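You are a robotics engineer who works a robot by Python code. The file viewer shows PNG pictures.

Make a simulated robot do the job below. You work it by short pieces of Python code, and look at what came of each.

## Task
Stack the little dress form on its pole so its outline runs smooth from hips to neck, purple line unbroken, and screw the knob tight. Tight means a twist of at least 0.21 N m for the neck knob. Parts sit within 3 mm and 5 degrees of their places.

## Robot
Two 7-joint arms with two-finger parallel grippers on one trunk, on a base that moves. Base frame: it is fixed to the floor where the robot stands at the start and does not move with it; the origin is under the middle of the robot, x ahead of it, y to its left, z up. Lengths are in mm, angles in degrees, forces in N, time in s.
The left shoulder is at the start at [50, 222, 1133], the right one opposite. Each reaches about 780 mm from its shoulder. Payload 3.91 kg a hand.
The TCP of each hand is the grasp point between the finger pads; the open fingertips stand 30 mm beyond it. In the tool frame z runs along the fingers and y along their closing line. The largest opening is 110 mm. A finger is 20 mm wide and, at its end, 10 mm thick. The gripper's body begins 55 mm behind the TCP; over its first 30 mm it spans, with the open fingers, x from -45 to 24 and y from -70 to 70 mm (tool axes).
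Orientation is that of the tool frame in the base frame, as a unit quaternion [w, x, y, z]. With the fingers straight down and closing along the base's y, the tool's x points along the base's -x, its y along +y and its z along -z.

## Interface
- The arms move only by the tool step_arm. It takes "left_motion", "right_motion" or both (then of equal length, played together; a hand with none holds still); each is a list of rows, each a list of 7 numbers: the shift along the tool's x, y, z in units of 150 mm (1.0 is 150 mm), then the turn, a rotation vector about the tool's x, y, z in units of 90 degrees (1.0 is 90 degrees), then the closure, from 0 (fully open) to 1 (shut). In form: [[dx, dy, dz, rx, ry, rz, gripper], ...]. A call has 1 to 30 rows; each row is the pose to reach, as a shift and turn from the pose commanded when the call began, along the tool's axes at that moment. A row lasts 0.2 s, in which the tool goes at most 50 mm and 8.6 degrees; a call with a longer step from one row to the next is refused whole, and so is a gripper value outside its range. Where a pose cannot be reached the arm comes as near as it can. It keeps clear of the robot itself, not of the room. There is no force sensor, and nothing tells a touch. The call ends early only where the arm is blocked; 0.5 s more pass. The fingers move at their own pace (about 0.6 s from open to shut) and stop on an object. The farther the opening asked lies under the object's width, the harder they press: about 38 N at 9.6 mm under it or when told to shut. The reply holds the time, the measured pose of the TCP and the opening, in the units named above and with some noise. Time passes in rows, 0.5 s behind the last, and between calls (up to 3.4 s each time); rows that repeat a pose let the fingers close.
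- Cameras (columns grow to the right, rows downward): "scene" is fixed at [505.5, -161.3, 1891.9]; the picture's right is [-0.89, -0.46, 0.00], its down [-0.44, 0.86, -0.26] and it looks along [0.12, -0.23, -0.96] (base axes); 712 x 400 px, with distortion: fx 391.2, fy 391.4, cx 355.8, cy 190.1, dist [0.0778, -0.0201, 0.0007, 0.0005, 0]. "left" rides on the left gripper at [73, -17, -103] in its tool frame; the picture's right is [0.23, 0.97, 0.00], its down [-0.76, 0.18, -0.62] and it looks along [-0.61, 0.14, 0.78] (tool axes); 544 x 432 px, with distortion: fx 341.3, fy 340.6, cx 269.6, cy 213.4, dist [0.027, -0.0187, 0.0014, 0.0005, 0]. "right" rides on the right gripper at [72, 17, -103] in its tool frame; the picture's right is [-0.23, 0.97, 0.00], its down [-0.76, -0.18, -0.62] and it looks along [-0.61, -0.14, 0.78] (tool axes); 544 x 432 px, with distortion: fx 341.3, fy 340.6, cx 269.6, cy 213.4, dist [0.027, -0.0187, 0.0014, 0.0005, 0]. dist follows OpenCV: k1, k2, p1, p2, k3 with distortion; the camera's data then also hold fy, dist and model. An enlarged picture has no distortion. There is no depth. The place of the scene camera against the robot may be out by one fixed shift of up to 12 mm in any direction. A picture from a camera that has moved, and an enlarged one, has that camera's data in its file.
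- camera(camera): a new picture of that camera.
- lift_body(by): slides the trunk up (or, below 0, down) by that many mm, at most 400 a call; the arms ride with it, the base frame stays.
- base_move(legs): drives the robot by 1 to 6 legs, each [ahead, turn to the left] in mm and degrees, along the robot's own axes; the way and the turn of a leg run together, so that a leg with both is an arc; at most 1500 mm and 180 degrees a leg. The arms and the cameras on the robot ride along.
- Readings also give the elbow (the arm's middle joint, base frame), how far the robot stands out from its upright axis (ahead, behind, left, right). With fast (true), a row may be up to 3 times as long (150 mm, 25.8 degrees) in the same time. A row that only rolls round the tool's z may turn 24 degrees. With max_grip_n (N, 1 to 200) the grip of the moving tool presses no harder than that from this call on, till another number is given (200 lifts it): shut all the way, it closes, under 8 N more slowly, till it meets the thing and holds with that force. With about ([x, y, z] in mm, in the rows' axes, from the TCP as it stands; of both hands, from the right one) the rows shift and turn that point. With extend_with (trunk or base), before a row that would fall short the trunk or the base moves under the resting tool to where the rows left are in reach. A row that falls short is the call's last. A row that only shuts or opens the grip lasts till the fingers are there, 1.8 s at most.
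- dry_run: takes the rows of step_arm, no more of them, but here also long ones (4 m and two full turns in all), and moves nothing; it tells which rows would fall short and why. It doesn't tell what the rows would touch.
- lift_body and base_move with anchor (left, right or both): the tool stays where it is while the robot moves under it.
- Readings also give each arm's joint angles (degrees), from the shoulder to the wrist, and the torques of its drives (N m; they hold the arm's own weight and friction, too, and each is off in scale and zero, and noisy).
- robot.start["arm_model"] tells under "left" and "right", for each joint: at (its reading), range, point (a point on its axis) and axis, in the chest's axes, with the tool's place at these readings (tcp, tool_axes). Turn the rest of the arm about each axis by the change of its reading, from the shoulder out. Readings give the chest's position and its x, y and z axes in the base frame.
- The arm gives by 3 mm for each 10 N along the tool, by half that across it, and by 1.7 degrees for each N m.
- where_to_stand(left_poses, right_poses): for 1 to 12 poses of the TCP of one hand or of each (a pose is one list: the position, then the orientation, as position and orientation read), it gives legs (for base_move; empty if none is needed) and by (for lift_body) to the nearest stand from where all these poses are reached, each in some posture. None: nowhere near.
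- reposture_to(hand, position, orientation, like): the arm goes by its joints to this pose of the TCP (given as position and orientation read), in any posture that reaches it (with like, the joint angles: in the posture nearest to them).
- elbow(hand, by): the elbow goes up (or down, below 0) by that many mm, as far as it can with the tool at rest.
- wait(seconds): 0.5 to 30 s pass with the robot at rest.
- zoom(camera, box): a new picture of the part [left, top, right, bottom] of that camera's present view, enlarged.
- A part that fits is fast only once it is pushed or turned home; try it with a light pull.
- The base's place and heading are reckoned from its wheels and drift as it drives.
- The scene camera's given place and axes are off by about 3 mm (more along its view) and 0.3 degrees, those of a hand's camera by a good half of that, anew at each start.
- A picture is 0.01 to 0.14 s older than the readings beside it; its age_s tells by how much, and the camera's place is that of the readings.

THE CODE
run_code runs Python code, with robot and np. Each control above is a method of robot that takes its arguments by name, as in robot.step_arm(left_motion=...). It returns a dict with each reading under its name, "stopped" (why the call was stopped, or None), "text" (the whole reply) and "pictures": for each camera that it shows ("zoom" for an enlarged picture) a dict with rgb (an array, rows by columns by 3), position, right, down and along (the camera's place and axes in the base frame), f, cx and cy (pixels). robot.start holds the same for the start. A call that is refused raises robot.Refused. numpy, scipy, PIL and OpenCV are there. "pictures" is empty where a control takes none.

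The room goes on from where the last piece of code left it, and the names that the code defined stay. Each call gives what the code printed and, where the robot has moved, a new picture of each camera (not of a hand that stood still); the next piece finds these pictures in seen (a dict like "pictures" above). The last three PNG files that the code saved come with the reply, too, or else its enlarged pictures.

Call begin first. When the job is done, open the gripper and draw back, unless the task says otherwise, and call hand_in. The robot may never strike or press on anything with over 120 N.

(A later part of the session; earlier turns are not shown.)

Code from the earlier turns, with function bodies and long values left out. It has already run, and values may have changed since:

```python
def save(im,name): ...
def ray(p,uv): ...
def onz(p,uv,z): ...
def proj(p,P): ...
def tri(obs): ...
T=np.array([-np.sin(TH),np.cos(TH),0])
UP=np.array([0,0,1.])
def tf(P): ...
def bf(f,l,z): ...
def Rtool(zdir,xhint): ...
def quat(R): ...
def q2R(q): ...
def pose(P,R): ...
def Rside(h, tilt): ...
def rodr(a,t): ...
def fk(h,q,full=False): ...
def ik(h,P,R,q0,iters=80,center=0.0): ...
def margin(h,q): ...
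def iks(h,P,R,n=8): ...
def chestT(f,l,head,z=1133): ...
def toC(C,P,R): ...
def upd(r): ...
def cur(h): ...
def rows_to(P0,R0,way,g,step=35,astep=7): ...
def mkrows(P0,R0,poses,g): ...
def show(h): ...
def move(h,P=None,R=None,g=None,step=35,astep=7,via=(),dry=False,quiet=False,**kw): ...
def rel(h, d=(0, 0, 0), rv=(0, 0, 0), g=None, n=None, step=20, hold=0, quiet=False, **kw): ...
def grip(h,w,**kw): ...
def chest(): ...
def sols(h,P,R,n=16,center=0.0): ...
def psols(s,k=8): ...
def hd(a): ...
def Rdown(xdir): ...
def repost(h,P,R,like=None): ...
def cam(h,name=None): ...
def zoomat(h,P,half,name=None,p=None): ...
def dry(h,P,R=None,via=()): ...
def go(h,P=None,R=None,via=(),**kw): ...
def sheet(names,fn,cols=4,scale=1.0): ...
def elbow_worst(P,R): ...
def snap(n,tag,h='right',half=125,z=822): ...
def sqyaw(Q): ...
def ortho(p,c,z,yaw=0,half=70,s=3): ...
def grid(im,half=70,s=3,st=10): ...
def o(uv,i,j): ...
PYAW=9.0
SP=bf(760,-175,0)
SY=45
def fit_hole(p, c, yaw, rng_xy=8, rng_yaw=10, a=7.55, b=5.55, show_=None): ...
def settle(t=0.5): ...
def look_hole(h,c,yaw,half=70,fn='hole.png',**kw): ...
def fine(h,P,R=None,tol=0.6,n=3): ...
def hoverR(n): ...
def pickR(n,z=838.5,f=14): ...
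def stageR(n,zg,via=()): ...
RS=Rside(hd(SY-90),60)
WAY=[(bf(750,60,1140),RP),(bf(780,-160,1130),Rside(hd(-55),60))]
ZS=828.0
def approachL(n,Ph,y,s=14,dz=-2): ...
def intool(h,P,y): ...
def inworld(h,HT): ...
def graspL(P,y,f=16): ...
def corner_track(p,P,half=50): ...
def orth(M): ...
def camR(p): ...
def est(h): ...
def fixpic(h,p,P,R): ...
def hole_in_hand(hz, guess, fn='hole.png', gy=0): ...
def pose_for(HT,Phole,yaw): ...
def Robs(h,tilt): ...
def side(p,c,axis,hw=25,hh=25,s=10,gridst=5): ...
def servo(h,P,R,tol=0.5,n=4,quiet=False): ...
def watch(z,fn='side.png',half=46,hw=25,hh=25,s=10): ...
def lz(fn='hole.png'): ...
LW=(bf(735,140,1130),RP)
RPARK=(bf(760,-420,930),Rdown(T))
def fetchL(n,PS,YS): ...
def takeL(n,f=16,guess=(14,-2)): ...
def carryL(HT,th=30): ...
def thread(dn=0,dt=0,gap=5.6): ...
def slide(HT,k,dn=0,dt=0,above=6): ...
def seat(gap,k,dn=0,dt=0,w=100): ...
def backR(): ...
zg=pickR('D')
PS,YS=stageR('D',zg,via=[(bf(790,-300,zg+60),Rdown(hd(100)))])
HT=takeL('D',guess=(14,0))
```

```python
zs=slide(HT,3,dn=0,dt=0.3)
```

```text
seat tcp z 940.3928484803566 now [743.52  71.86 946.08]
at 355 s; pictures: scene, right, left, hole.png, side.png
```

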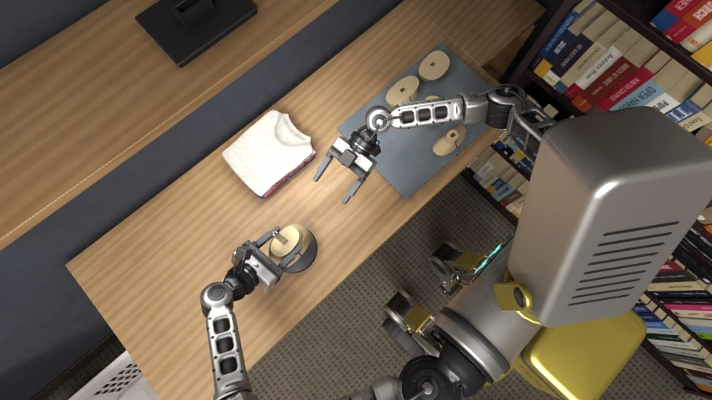

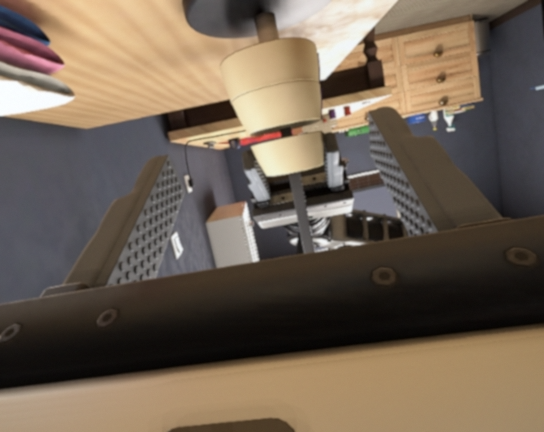

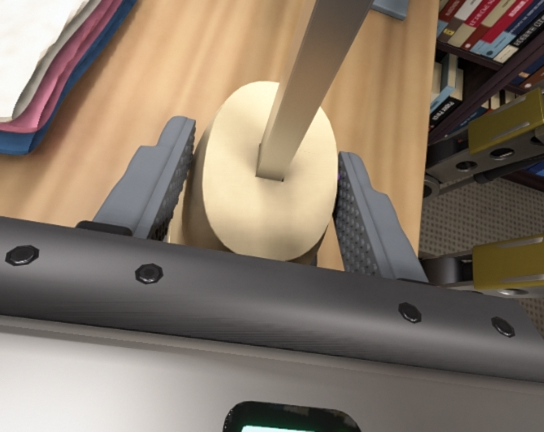

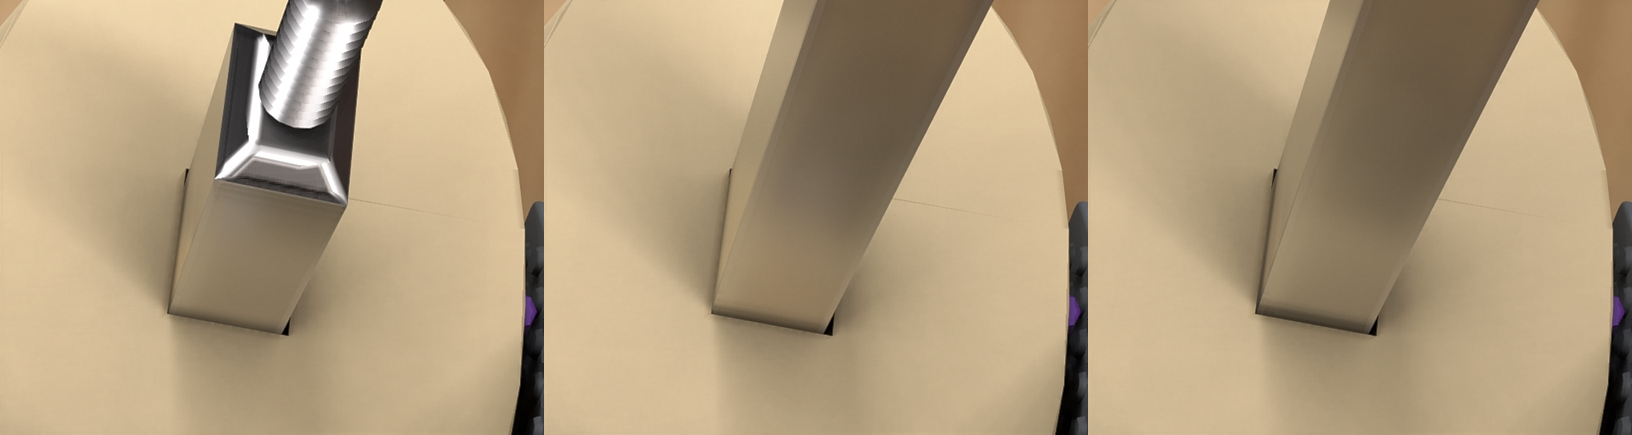

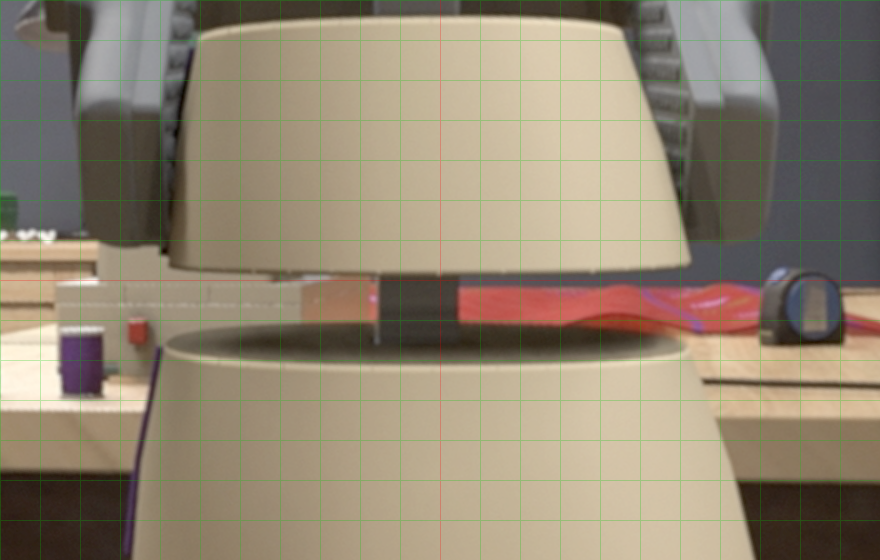

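```python
def seat(gap,k,dn=0,dt=0,w=100):
    zc=854.4+28*(k-1)
    rel('left',hd(PYAW)*dn+hd(PYAW+90)*dt-UP*gap,step=2,quiet=True);settle();a=watch(zc,None,half=80,hw=55,hh=35,s=6)
    print('seated tcp',tf(est('left')[0]))
    grip('left',w,hold=1,quiet=True);settle();b=watch(zc,None,half=80,hw=55,hh=35,s=6)
    save(np.hstack([a,b]),'side.png')
    rel('left',hd(PYAW+90)*70+UP*40,step=20,quiet=True)
    go('left',*LW,quiet=True)
def slide(HT,k,dn=0,dt=0,above=7):
    hz=(Rside(-T,60)@HT[0])[2];zs=854.4+28*k-hz
    z=est('left')[0][2];ims=[];D=z-(zs+above);n=max(1,int(np.ceil(D/50)))
    for i in range(n):
        rel('left',(hd(PYAW)*dn+hd(PYAW+90)*dt)*(i==0)-UP*D/n,step=6,quiet=True);settle();ims.append(lz(None)['rgb'])
    save(np.hstack(ims),'hole.png');print('seat tcp z',zs,'now',tf(est('left')[0]))
    zc=854.4+28*(k-1)
    go('right',bf(775,-130,zc+30),Robs(hd(99),62),quiet=True)
    settle();watch(zc+5,'side.png',half=80,hw=55,hh=35,s=8)
    return zs
seat(10.3,3,dn=0.2,w=90)
backR();hoverR('F');zg=pickR('F',z=837)
```

```text
seated tcp [744.28  70.96 936.61]
right tf [ 784.2 -507.4  893.5] z_t [ 0.  0. -1.] y_t [0.71 0.7  0.  ] w 80.8 elbow [ 553. -660. 1177.] q [79.4, 60.7, -99.5, 93.3, -96.3, 71.5, -97.1]
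hole [ 782.82 -506.84  832.4 ] yaw 44.8
right tf [ 781.1 -508.   870.1] z_t [ 0.   -0.01 -1.  ] y_t [ 0.71  0.71 -0.01] w 80.8 elbow [ 558. -655. 1167.] q [76.8, 59.6, -100.3, 92.2, -98.4, 68.9, -96.4]
right tf [ 781.4 -509.3  838.1] z_t [ 0.   -0.01 -1.  ] y_t [ 0.71  0.71 -0.  ] w 80.6 elbow [ 565. -651. 1158.] q [74.4, 57.4, -103.1, 88.6, -98.9, 63.7, -96.9]
right tf [ 780.4 -506.3  837.7] z_t [ 0.  0. -1.] y_t [0.71 0.7  0.  ] w 59.8 elbow [ 565. -651. 1158.] q [74.3, 57.3, -103.1, 88.7, -98.7, 63.7, -96.6]
right tf [ 779.6 -509.2  891.1] z_t [ 0.  0. -1.] y_t [0.71 0.7  0.  ] w 59.8 elbow [ 553. -661. 1178.] q [79.6, 61.2, -100.3, 94.3, -96.6, 70.9, -96.4]
at 383 s; pictures: scene, right, left, side.png, hole.png, s1.png
```

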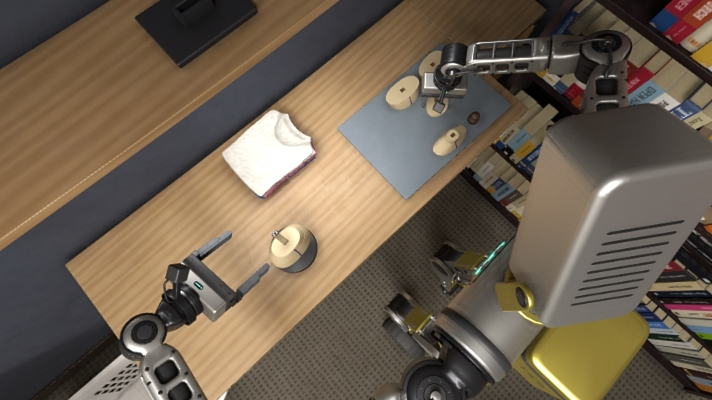

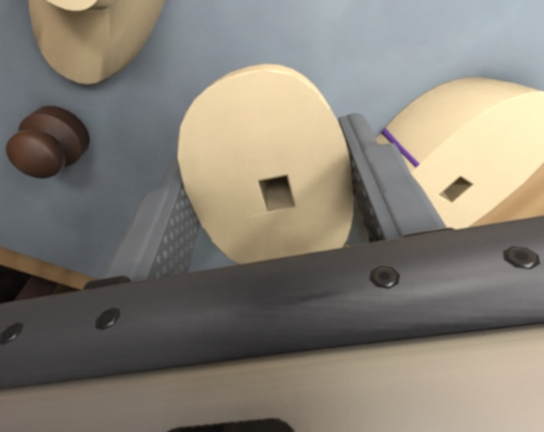

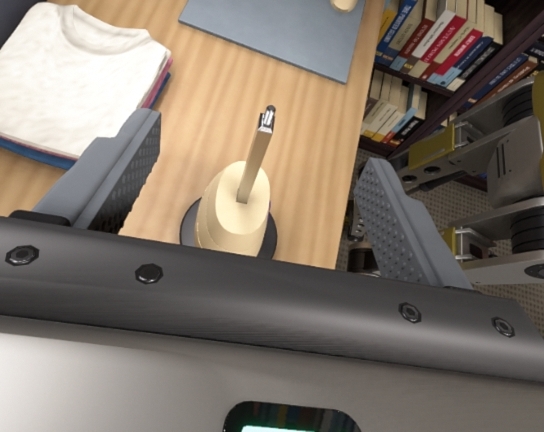

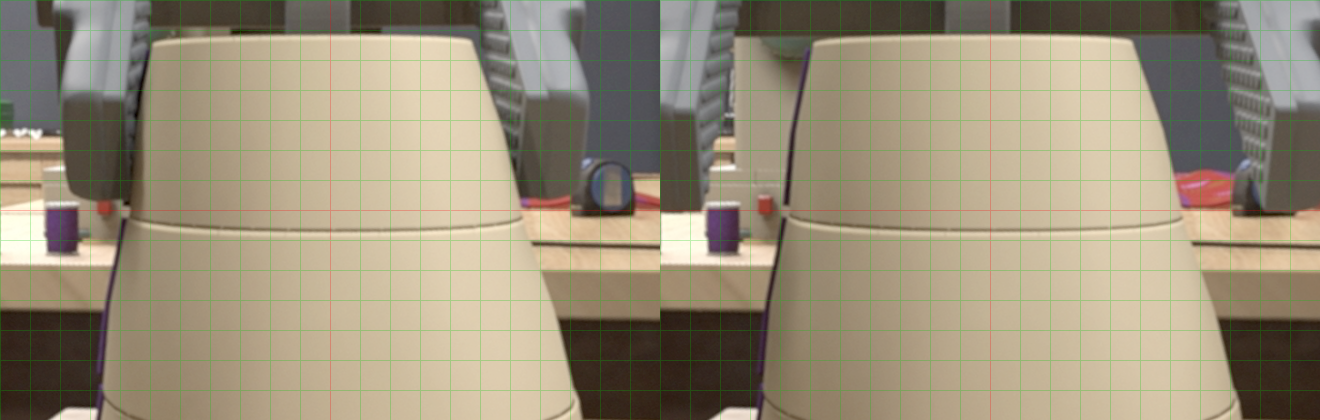

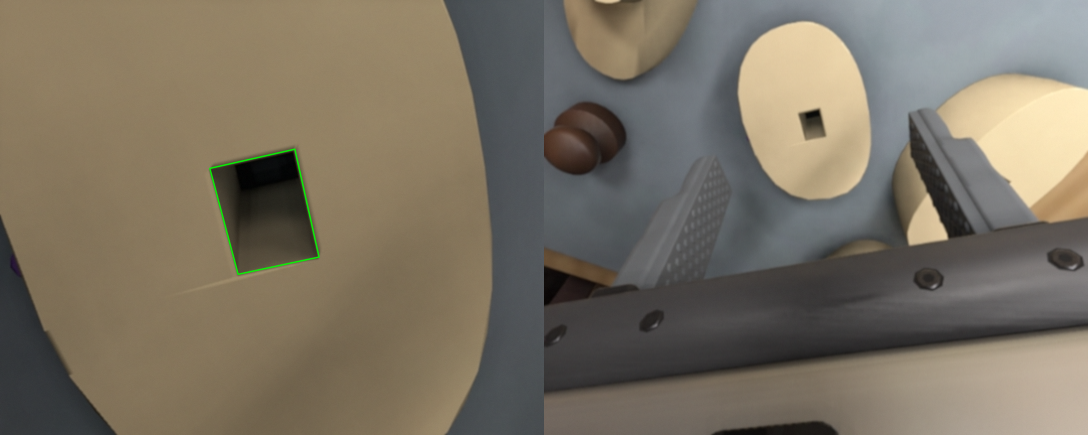

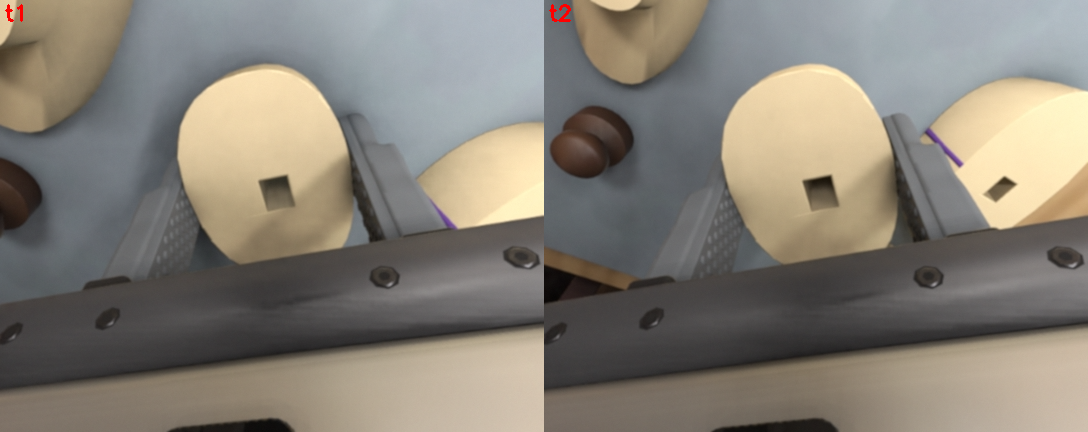

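```python
def fetchL(n,PS,YS,**kw):
    go('right',*RPARK,quiet=True)
    d=hd(SY-90)
    go('left',SP+UP*890-d*30,RS,via=WAY+[(SP+UP*980-d*10,RS)],g=0.03,quiet=True)
    P,y=look_hole('left',PS*[1,1,0]+UP*ZS+hd(SY)*3,YS)
    c,R=approachL(n,P+hd(SY)*1.5,y,**kw)
    P,y=look_hole('left',P,y)
    return P,y
PS,YS=stageR('F',zg,via=[(bf(790,-330,zg+60),Rdown(hd(135)))])
P,y=fetchL('F',PS,YS,s=6,dz=-1)
```

```text
OFF by 3.6 0.3
right tf [ 758.6 -177.4  841.2] z_t [ 0.  0. -1.] y_t [0.7  0.71 0.  ] w 59.8 elbow [ 665. -436. 1119.] q [73.6, 10.2, -101.4, 77.4, -103.3, 72.8, -60.7]
right tf [ 758.3 -174.5  831.8] z_t [-0. -0. -1.] y_t [ 0.71  0.7  -0.  ] w 59.8 elbow [ 663. -433. 1115.] q [72.8, 9.3, -101.9, 75.8, -103.7, 72.3, -60.6]
right tf [ 758.4 -174.6  831.8] z_t [ 0.   -0.01 -1.  ] y_t [ 0.71  0.7  -0.  ] w 80.7 elbow [ 663. -433. 1115.] q [72.8, 9.3, -101.9, 75.8, -103.7, 72.3, -60.6]
right tf [ 757.9 -175.4  893.6] z_t [-0. -0. -1.] y_t [ 0.71  0.7  -0.  ] w 80.7 elbow [ 672. -442. 1145.] q [78.8, 11.4, -98.6, 82.2, -99.8, 78.2, -58.5]
hole [ 759.53 -174.39  828.5 ] yaw 45.1
hole [ 764.45 -174.6   828.  ] yaw 45.1
left tf [ 750.9 -163.1  865.8] z_t [ 0.62 -0.61 -0.5 ] y_t [-0.71 -0.71 -0.01] w 86.6 elbow [ 611.  164. 1156.] q [82.3, 27.3, -133.8, 106.8, 150.1, 37.0, 120.5]
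left tf [ 761.3 -170.9  828.9] z_t [ 0.61 -0.61 -0.5 ] y_t [-0.71 -0.71 -0.  ] w 84.1 elbow [ 610.  150. 1124.] q [75.2, 24.6, -131.0, 98.0, 145.6, 34.7, 122.3]
hole [ 764.24 -174.76  828.  ] yaw 44.9
at 408 s; pictures: scene, right, left, hole.png
```

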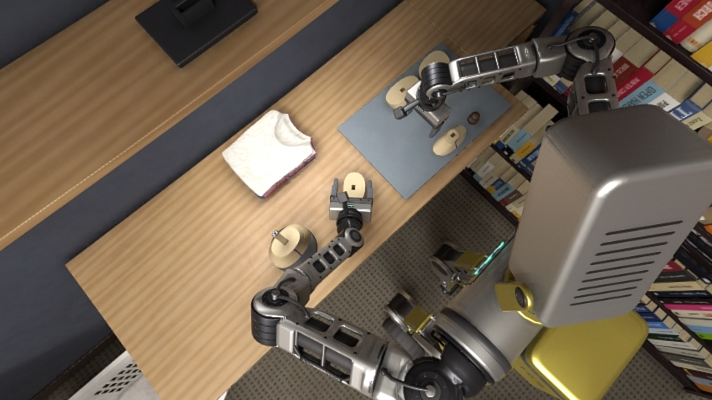

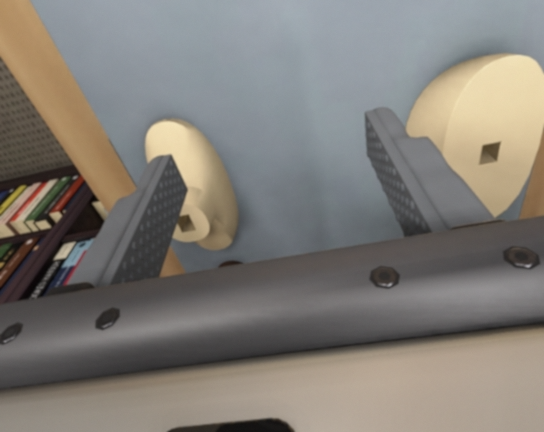

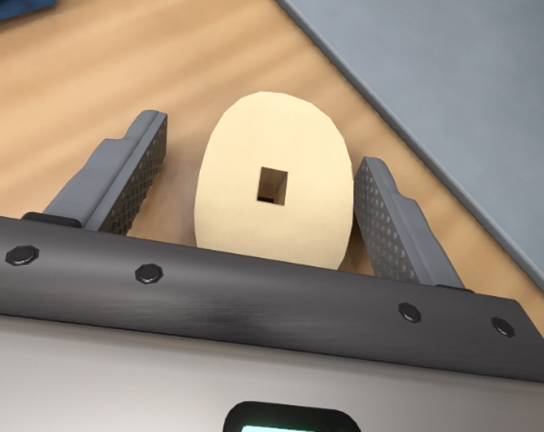

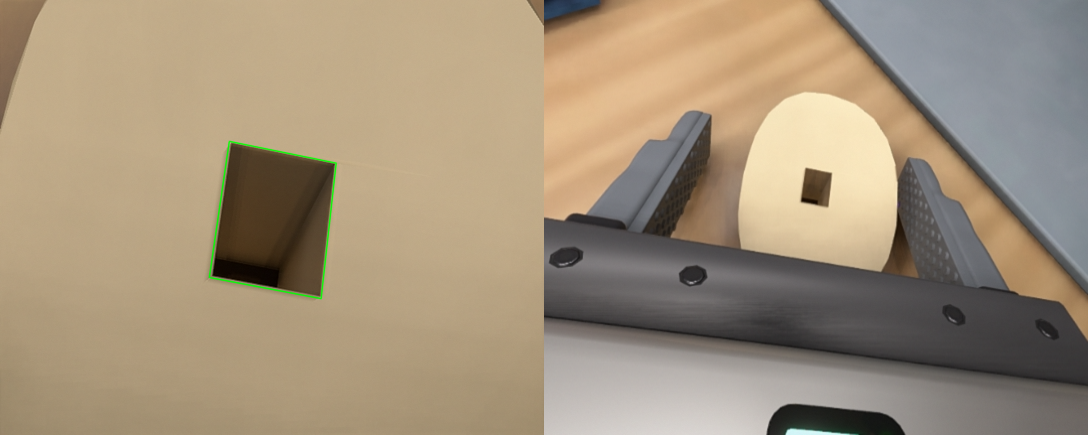

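```python
HT=takeL('F',guess=(6,3));carryL(HT,th=28)
```

```text
left tf [ 761.3 -171.2  829.3] z_t [ 0.61 -0.61 -0.51] y_t [-0.71 -0.71 -0.  ] w 60.0 elbow [ 611.  148. 1129.] q [75.7, 24.4, -131.3, 98.2, 146.7, 34.5, 121.9]
hole: ahead 4.97 left 4.64 up -0.70 yaw 0.55
hole: ahead 4.97 left 4.65 up -0.70 yaw 0.51
servo left-over [-0.43 -0.65  0.57] [-0.24  0.06 -0.16]
at 426 s; pictures: scene, right, left, h1.png, h2.png, side.png
```

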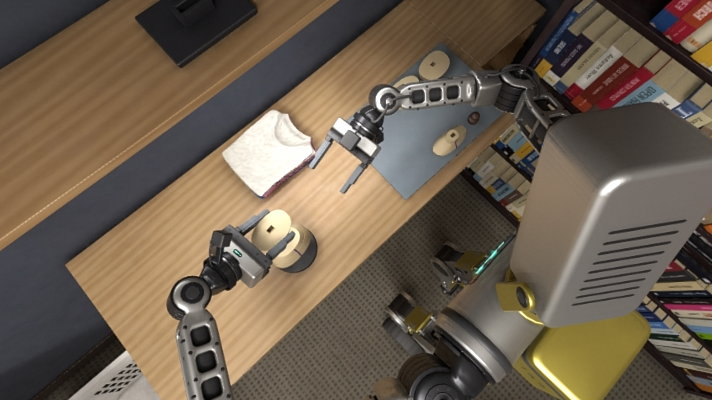

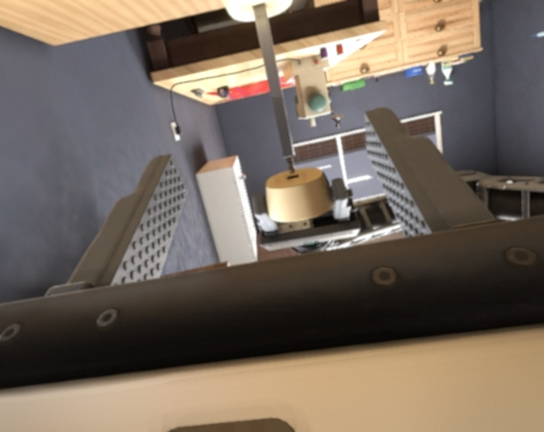

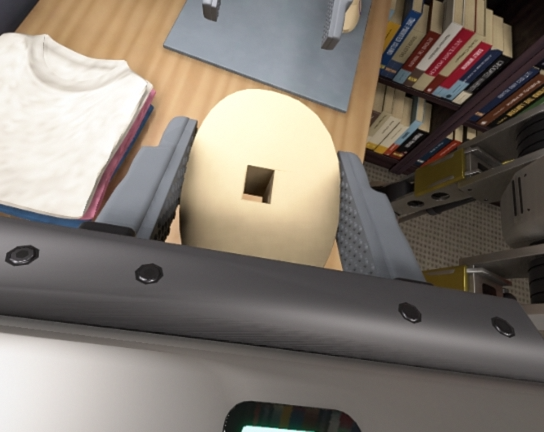

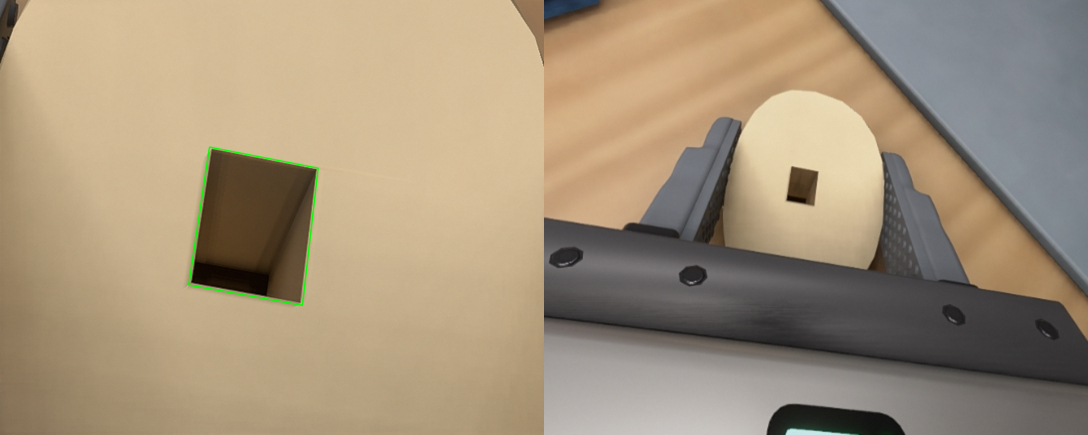

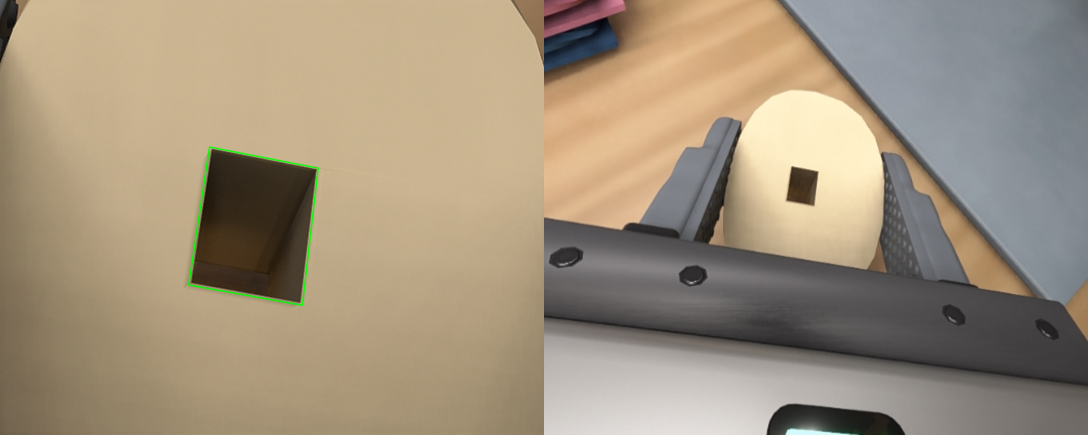

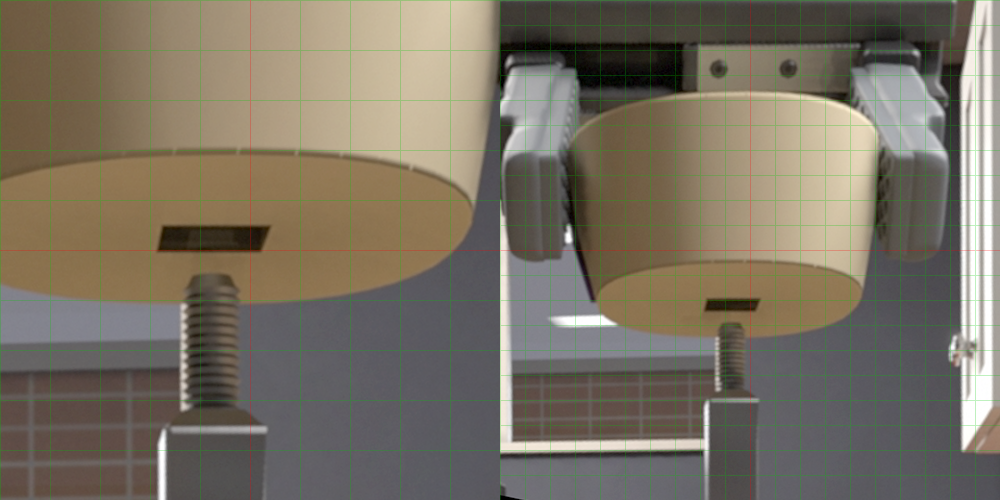

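```python
thread(dn=-0.4,dt=0.3,gap=3.7)
```

```text
left tf [ 742.4   62.1 1085.1] z_t [ 0.13 -0.85 -0.51] y_t [-0.99 -0.15 -0.  ] w 60.0 elbow [ 445.  309. 1221.] q [97.6, 72.2, -105.2, 96.9, 151.1, -60.7, 98.0]
at 430 s; pictures: scene, left, side.png, hole.png
```

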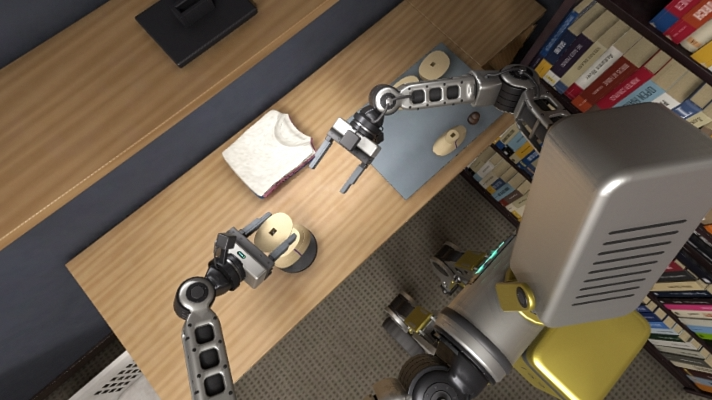

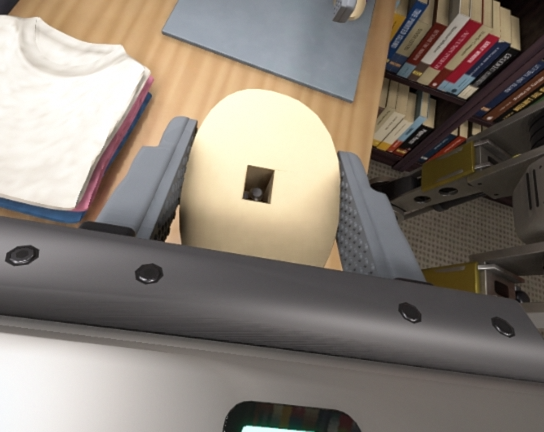

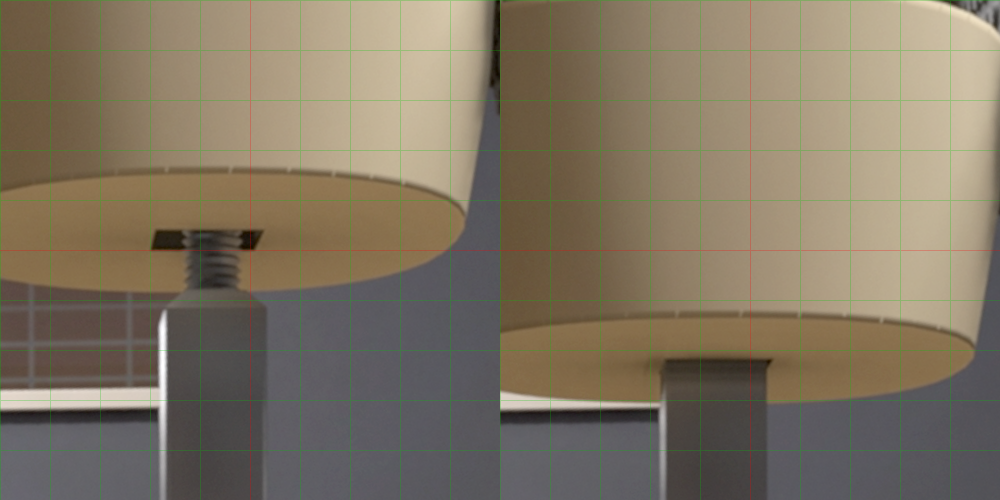

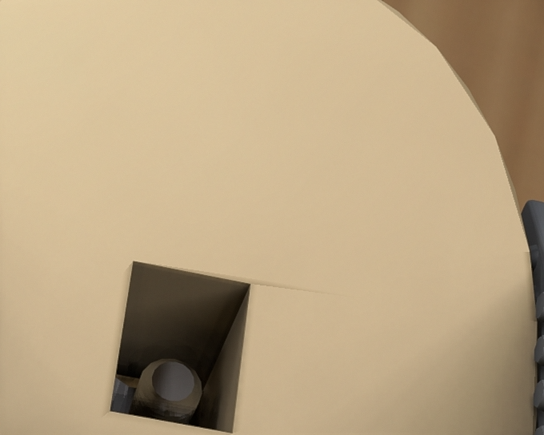

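```python
def lz(fn='hole.png'):
    z=robot.zoom(camera='left',box=[205,120,330,219])['pictures']['zoom']
    if fn:save(z['rgb'],fn)
    return z
zs=slide(HT,4,dn=0,dt=0.3)
```

```text
seat tcp z 967.0970105678554 now [742.61  62.76 974.47]
at 439 s; pictures: scene, right, left, hole.png, side.png
```

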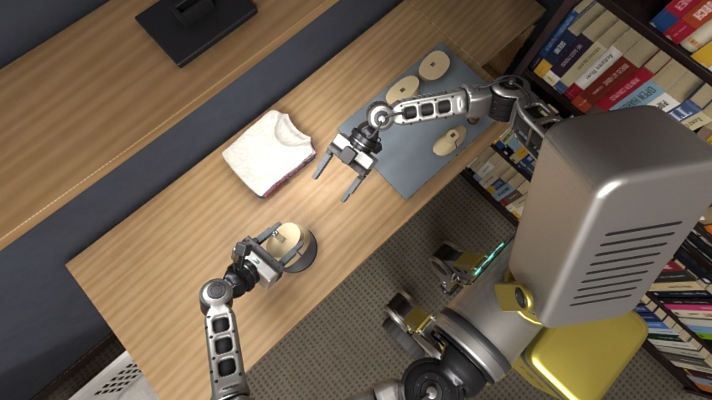

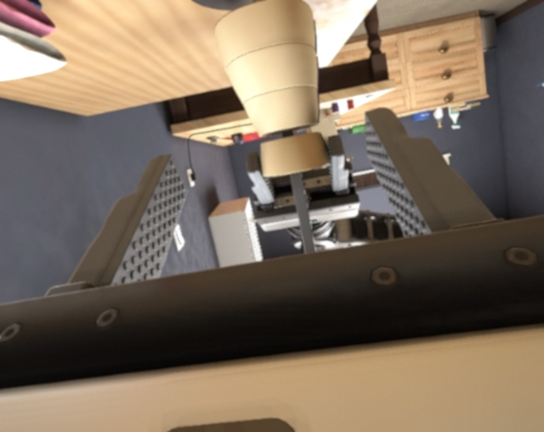

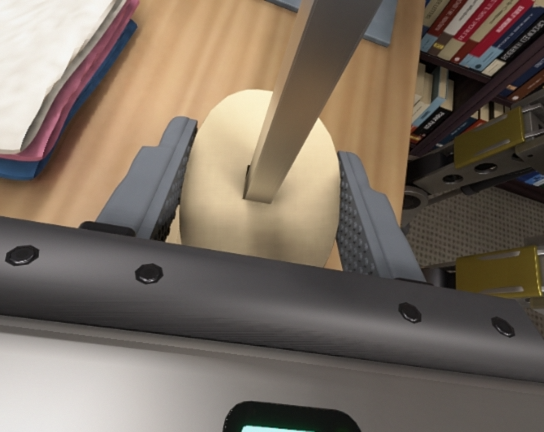

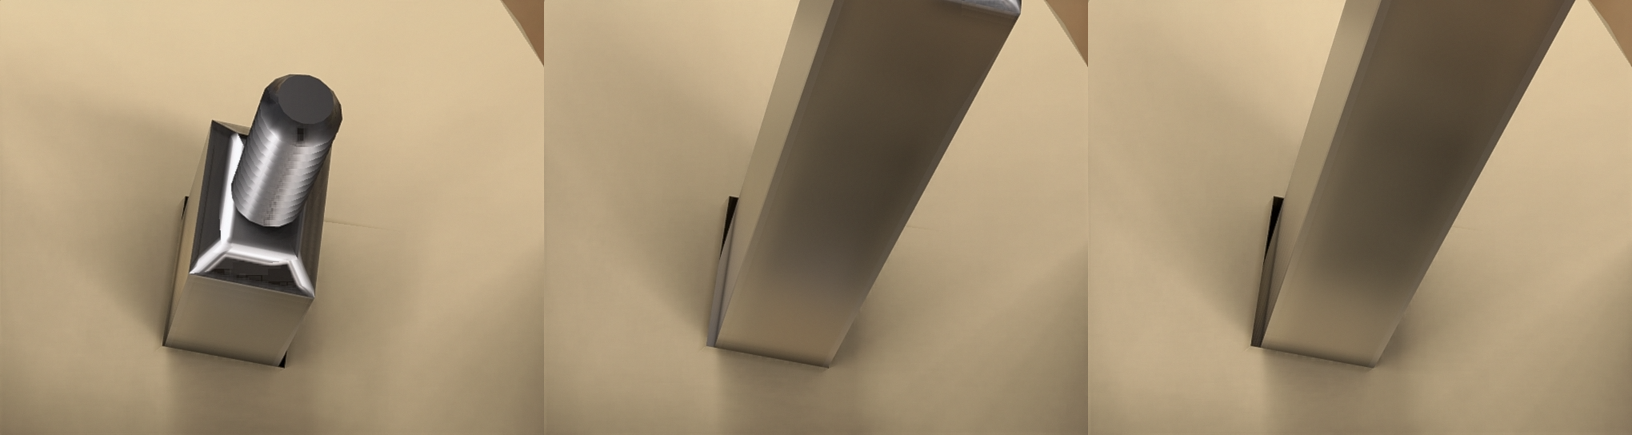

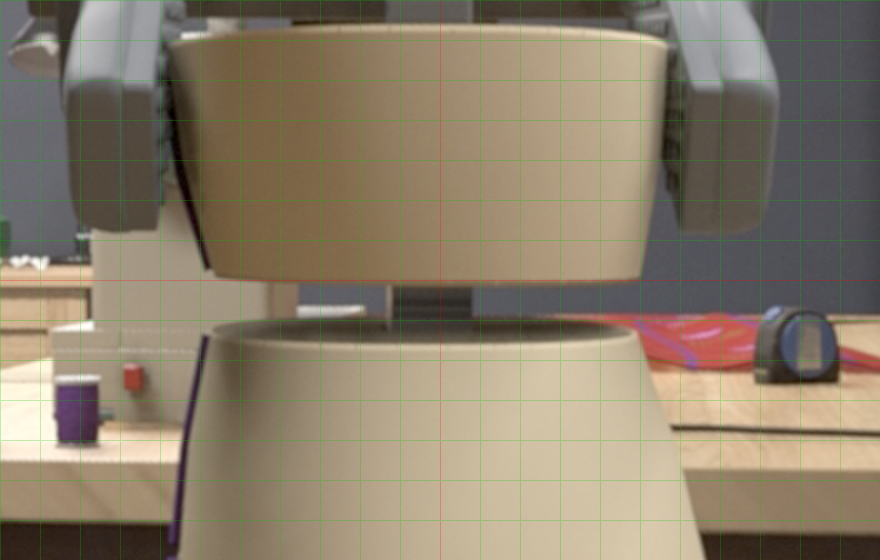

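```python
seat(7.1,4,dn=-0.7,dt=0.3,w=90)
backR();hoverR('C');zg=pickR('C',z=837)
```

```text
seated tcp [741.08  62.85 967.76]
right tf [ 882.7 -616.   895.4] z_t [-0. -0. -1.] y_t [ 0.99  0.14 -0.  ] w 95.6 elbow [ 604. -613. 1170.] q [78.3, 47.3, -97.6, 47.3, -84.8, 72.7, -94.2]
hole [ 889.53 -611.98  832.4 ] yaw 8.9
right tf [ 881.  -613.1  868.4] z_t [-0. -0. -1.] y_t [ 0.99  0.15 -0.  ] w 95.6 elbow [ 607. -602. 1157.] q [75.1, 44.7, -97.3, 43.2, -84.4, 70.4, -96.9]
right tf [ 883.  -612.9  838.7] z_t [ 0.  0. -1.] y_t [0.99 0.15 0.  ] w 95.6 elbow [ 619. -585. 1138.] q [71.0, 40.6, -96.2, 35.7, -83.0, 67.5, -100.8]
right tf [ 881.3 -612.9  838.3] z_t [ 0.  0. -1.] y_t [0.99 0.15 0.  ] w 74.9 elbow [ 616. -585. 1136.] q [71.0, 40.7, -96.2, 35.9, -83.1, 67.5, -100.5]
right tf [ 882.5 -613.6  891.9] z_t [ 0.    0.01 -1.  ] y_t [0.99 0.15 0.  ] w 74.9 elbow [ 606. -608. 1167.] q [77.6, 46.8, -96.5, 46.6, -85.2, 72.7, -95.6]
at 466 s; pictures: scene, right, left, side.png, hole.png, s1.png
```

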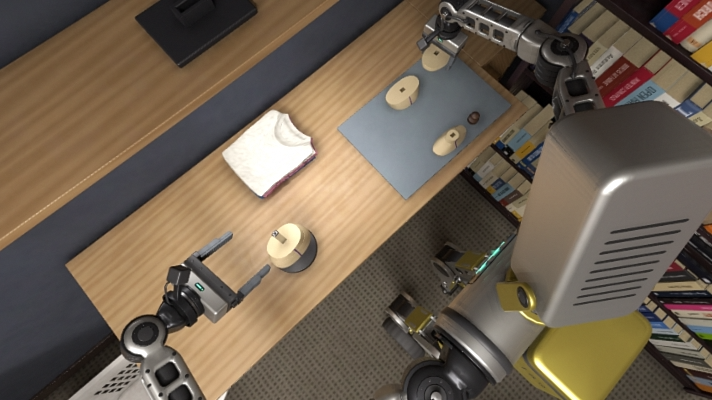

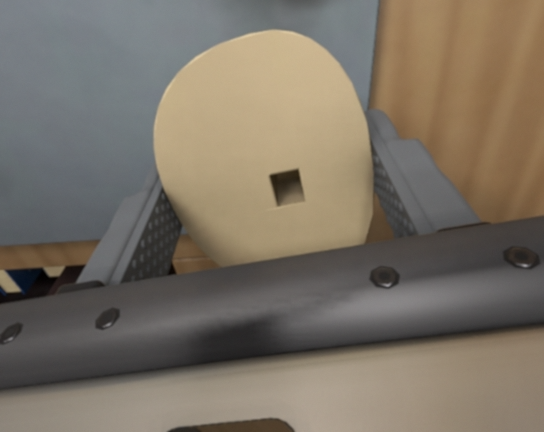

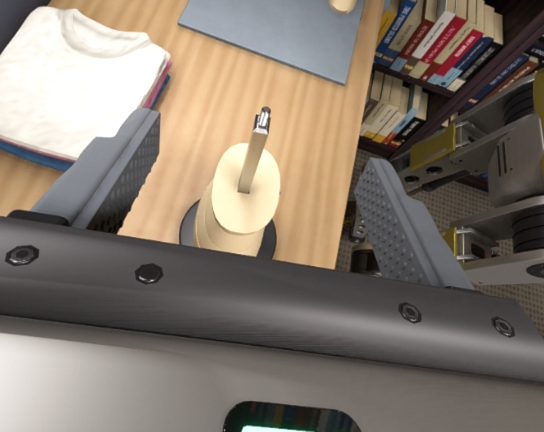

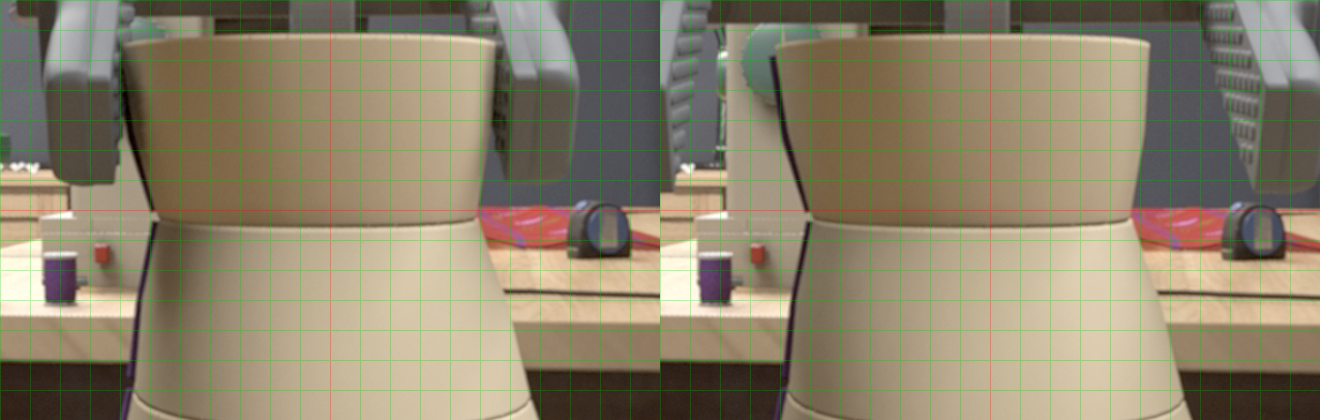

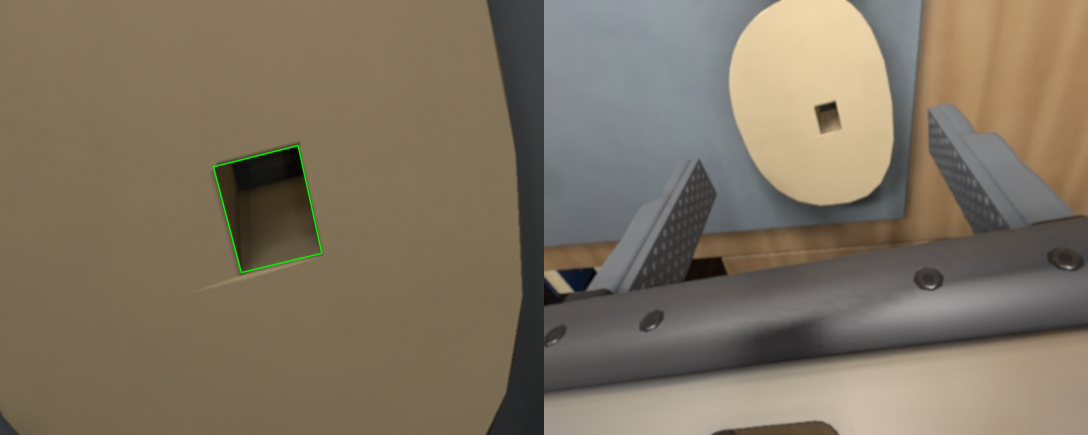

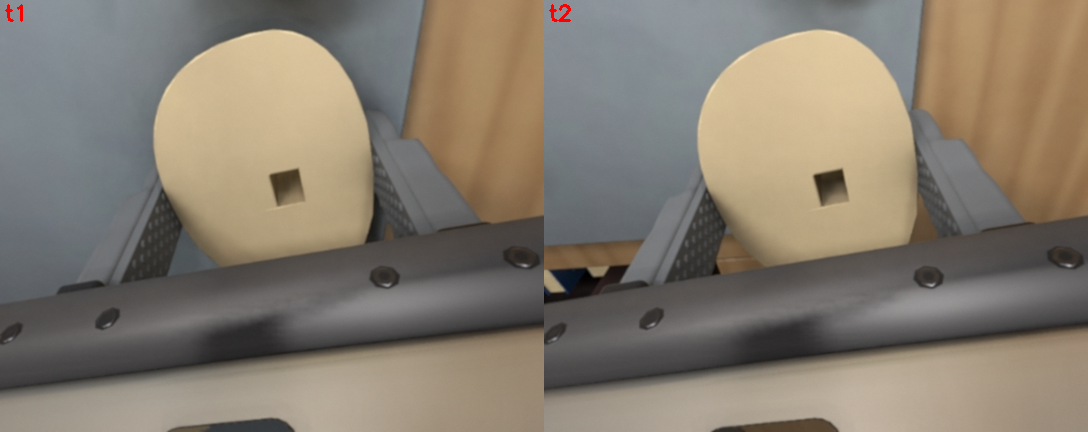

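```python
PS,YS=stageR('C',zg,via=[(bf(800,-330,zg+60),Rdown(hd(100)))])
P,y=fetchL('C',PS,YS,s=6,dz=-1)
```

```text
right tf [ 754.7 -179.8  842.8] z_t [-0.01 -0.01 -1.  ] y_t [ 0.71  0.71 -0.01] w 74.9 elbow [ 669. -435. 1135.] q [74.9, 9.7, -104.8, 77.3, -101.3, 70.6, -59.8]
right tf [ 753.5 -180.   833.7] z_t [-0.  0. -1.] y_t [ 0.71  0.71 -0.  ] w 74.9 elbow [ 667. -435. 1130.] q [73.9, 9.7, -105.3, 76.7, -102.2, 69.3, -59.8]
right tf [ 753.5 -180.   833.7] z_t [-0.  0. -1.] y_t [ 0.71  0.71 -0.  ] w 96.0 elbow [ 667. -435. 1130.] q [73.9, 9.7, -105.3, 76.7, -102.2, 69.3, -59.8]
right tf [ 753.7 -179.3  894.1] z_t [-0.  0. -1.] y_t [ 0.71  0.71 -0.  ] w 96.0 elbow [ 674. -445. 1161.] q [79.9, 12.0, -102.0, 83.4, -98.5, 74.9, -57.7]
hole [ 759.25 -173.47  828.5 ] yaw 45.1
hole [ 763.17 -176.03  828.  ] yaw 44.9
left tf [ 745.2 -166.1  865.2] z_t [ 0.61 -0.61 -0.5 ] y_t [-0.71 -0.7  -0.01] w 100.2 elbow [ 616.  159. 1160.] q [82.5, 26.0, -134.9, 107.1, 149.8, 38.4, 121.3]
left tf [ 754.5 -174.3  826.2] z_t [ 0.61 -0.61 -0.5 ] y_t [-0.71 -0.7   0.  ] w 100.2 elbow [ 608.  149. 1117.] q [74.0, 25.1, -129.7, 98.7, 146.3, 34.6, 120.4]
hole [ 762.28 -176.12  828.  ] yaw 45.0
at 493 s; pictures: scene, right, left, hole.png
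```

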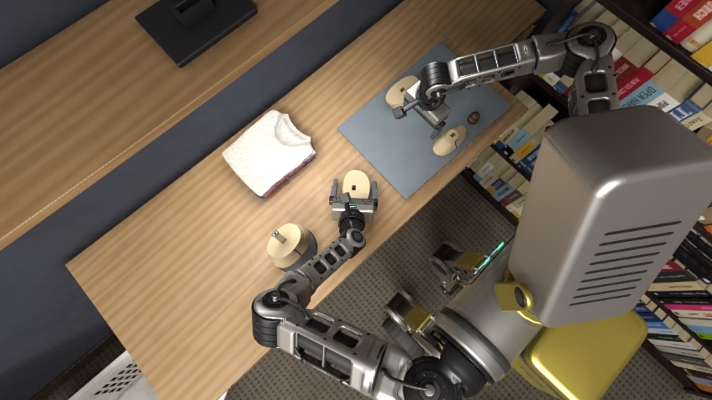

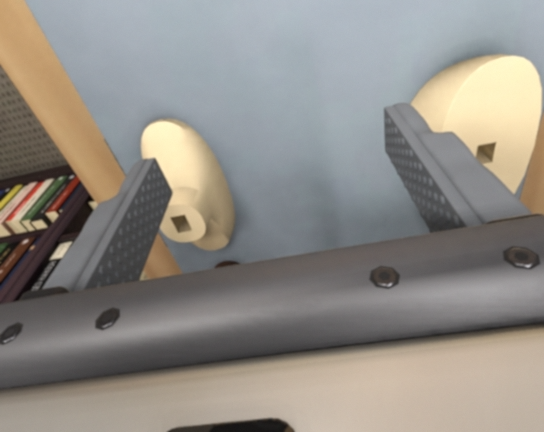

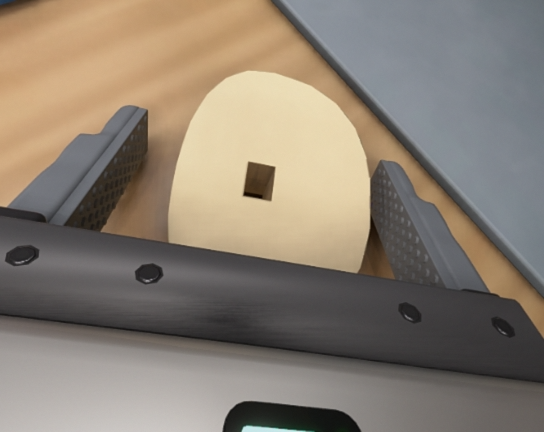

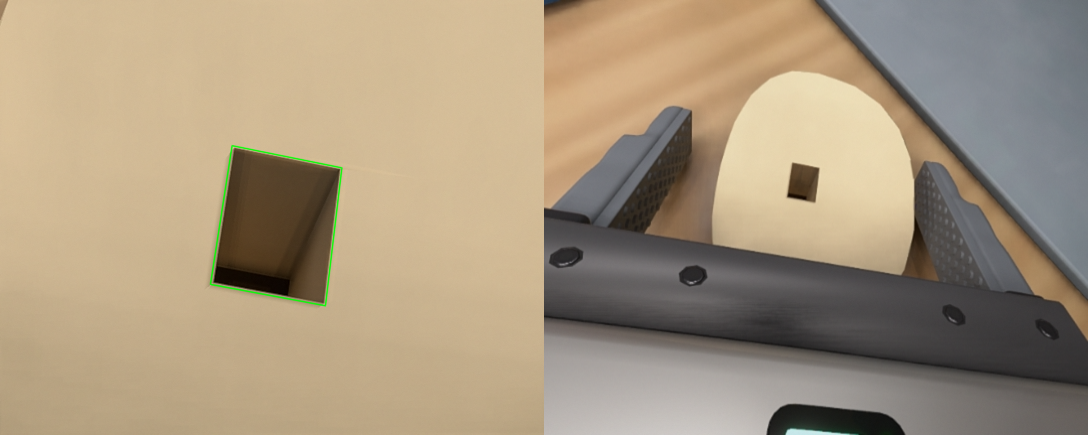

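```python
HT=takeL('C',guess=(6,8));carryL(HT,th=28)
```

```text
left tf [ 754.5 -174.5  826.5] z_t [ 0.61 -0.62 -0.5 ] y_t [-0.71 -0.7   0.  ] w 75.1 elbow [ 608.  149. 1117.] q [74.0, 25.1, -129.7, 98.7, 146.2, 34.5, 120.4]
hole: ahead 5.16 left 9.14 up 1.52 yaw 0.44
hole: ahead 5.15 left 9.13 up 1.52 yaw 0.21
servo left-over [-0.52  0.58 -0.64] [ 0.31 -0.21  0.03]
at 512 s; pictures: scene, right, left, h1.png, h2.png, side.png
```

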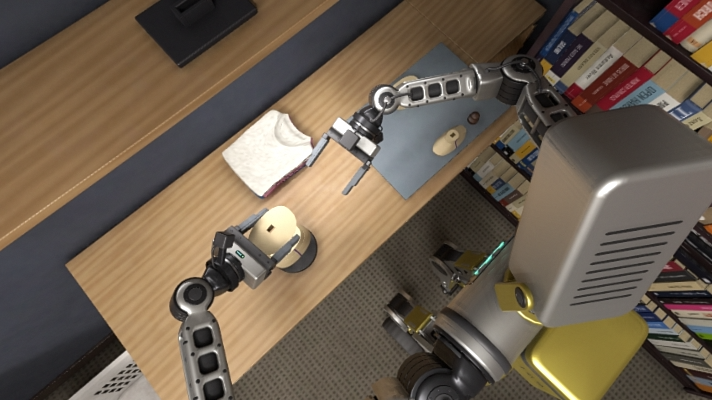

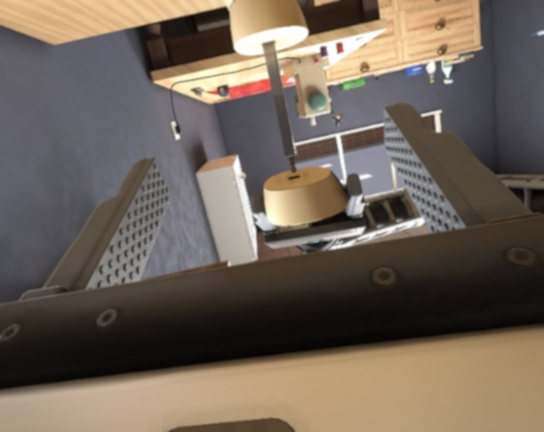

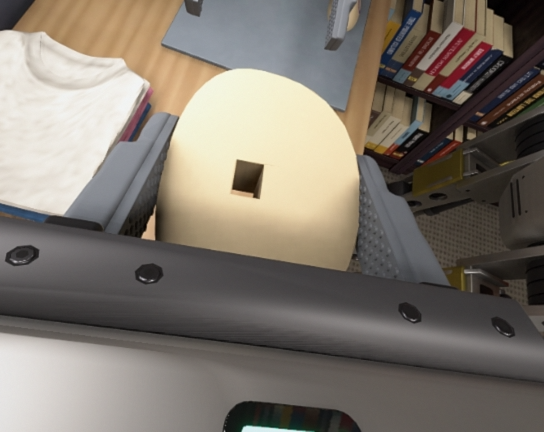

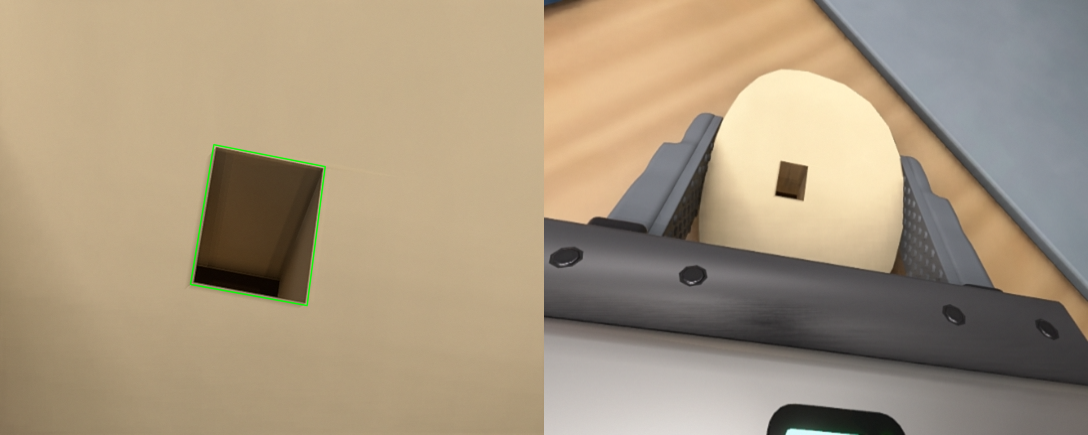

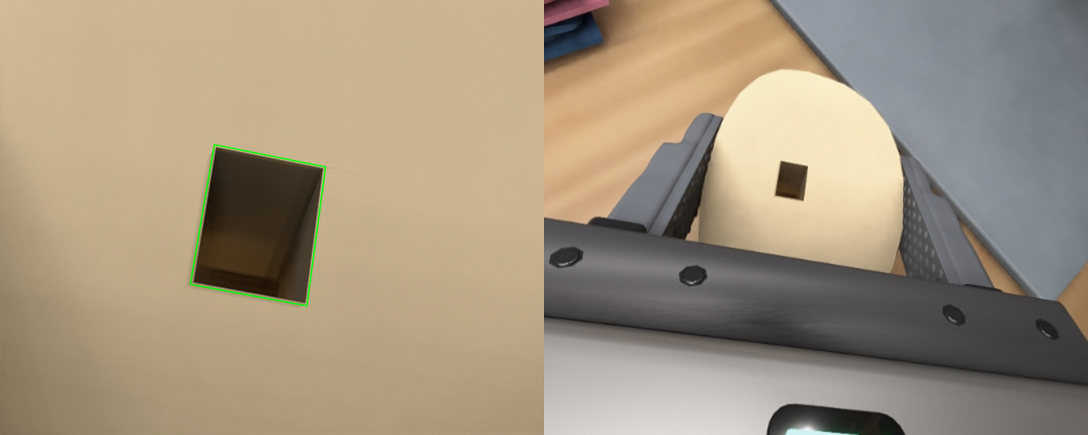

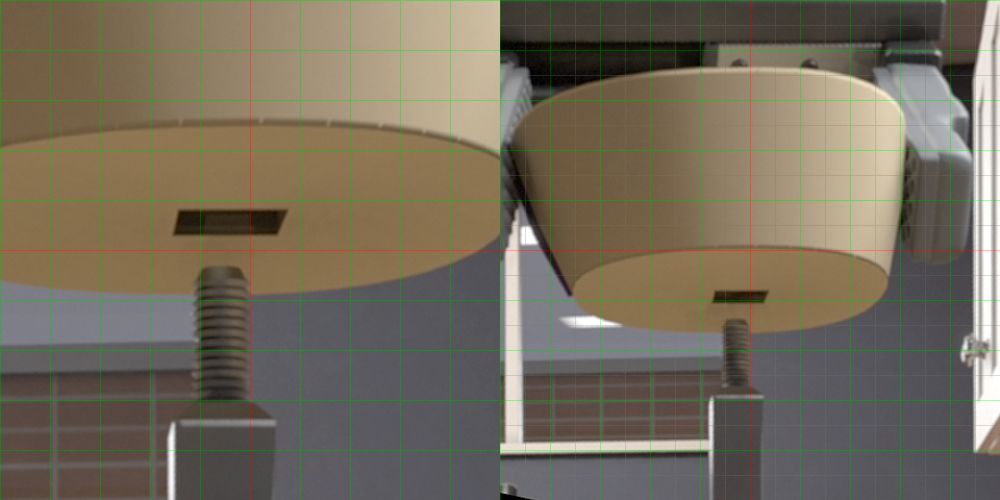

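```python
thread(dn=-1.0,dt=0.3,gap=4.5)
```

```text
left tf [ 736.7   61.6 1081.7] z_t [ 0.13 -0.85 -0.5 ] y_t [-0.99 -0.15  0.  ] w 75.1 elbow [ 440.  305. 1222.] q [101.2, 73.0, -109.2, 98.5, 152.0, -59.7, 97.9]
at 516 s; pictures: scene, left, side.png, hole.png
```

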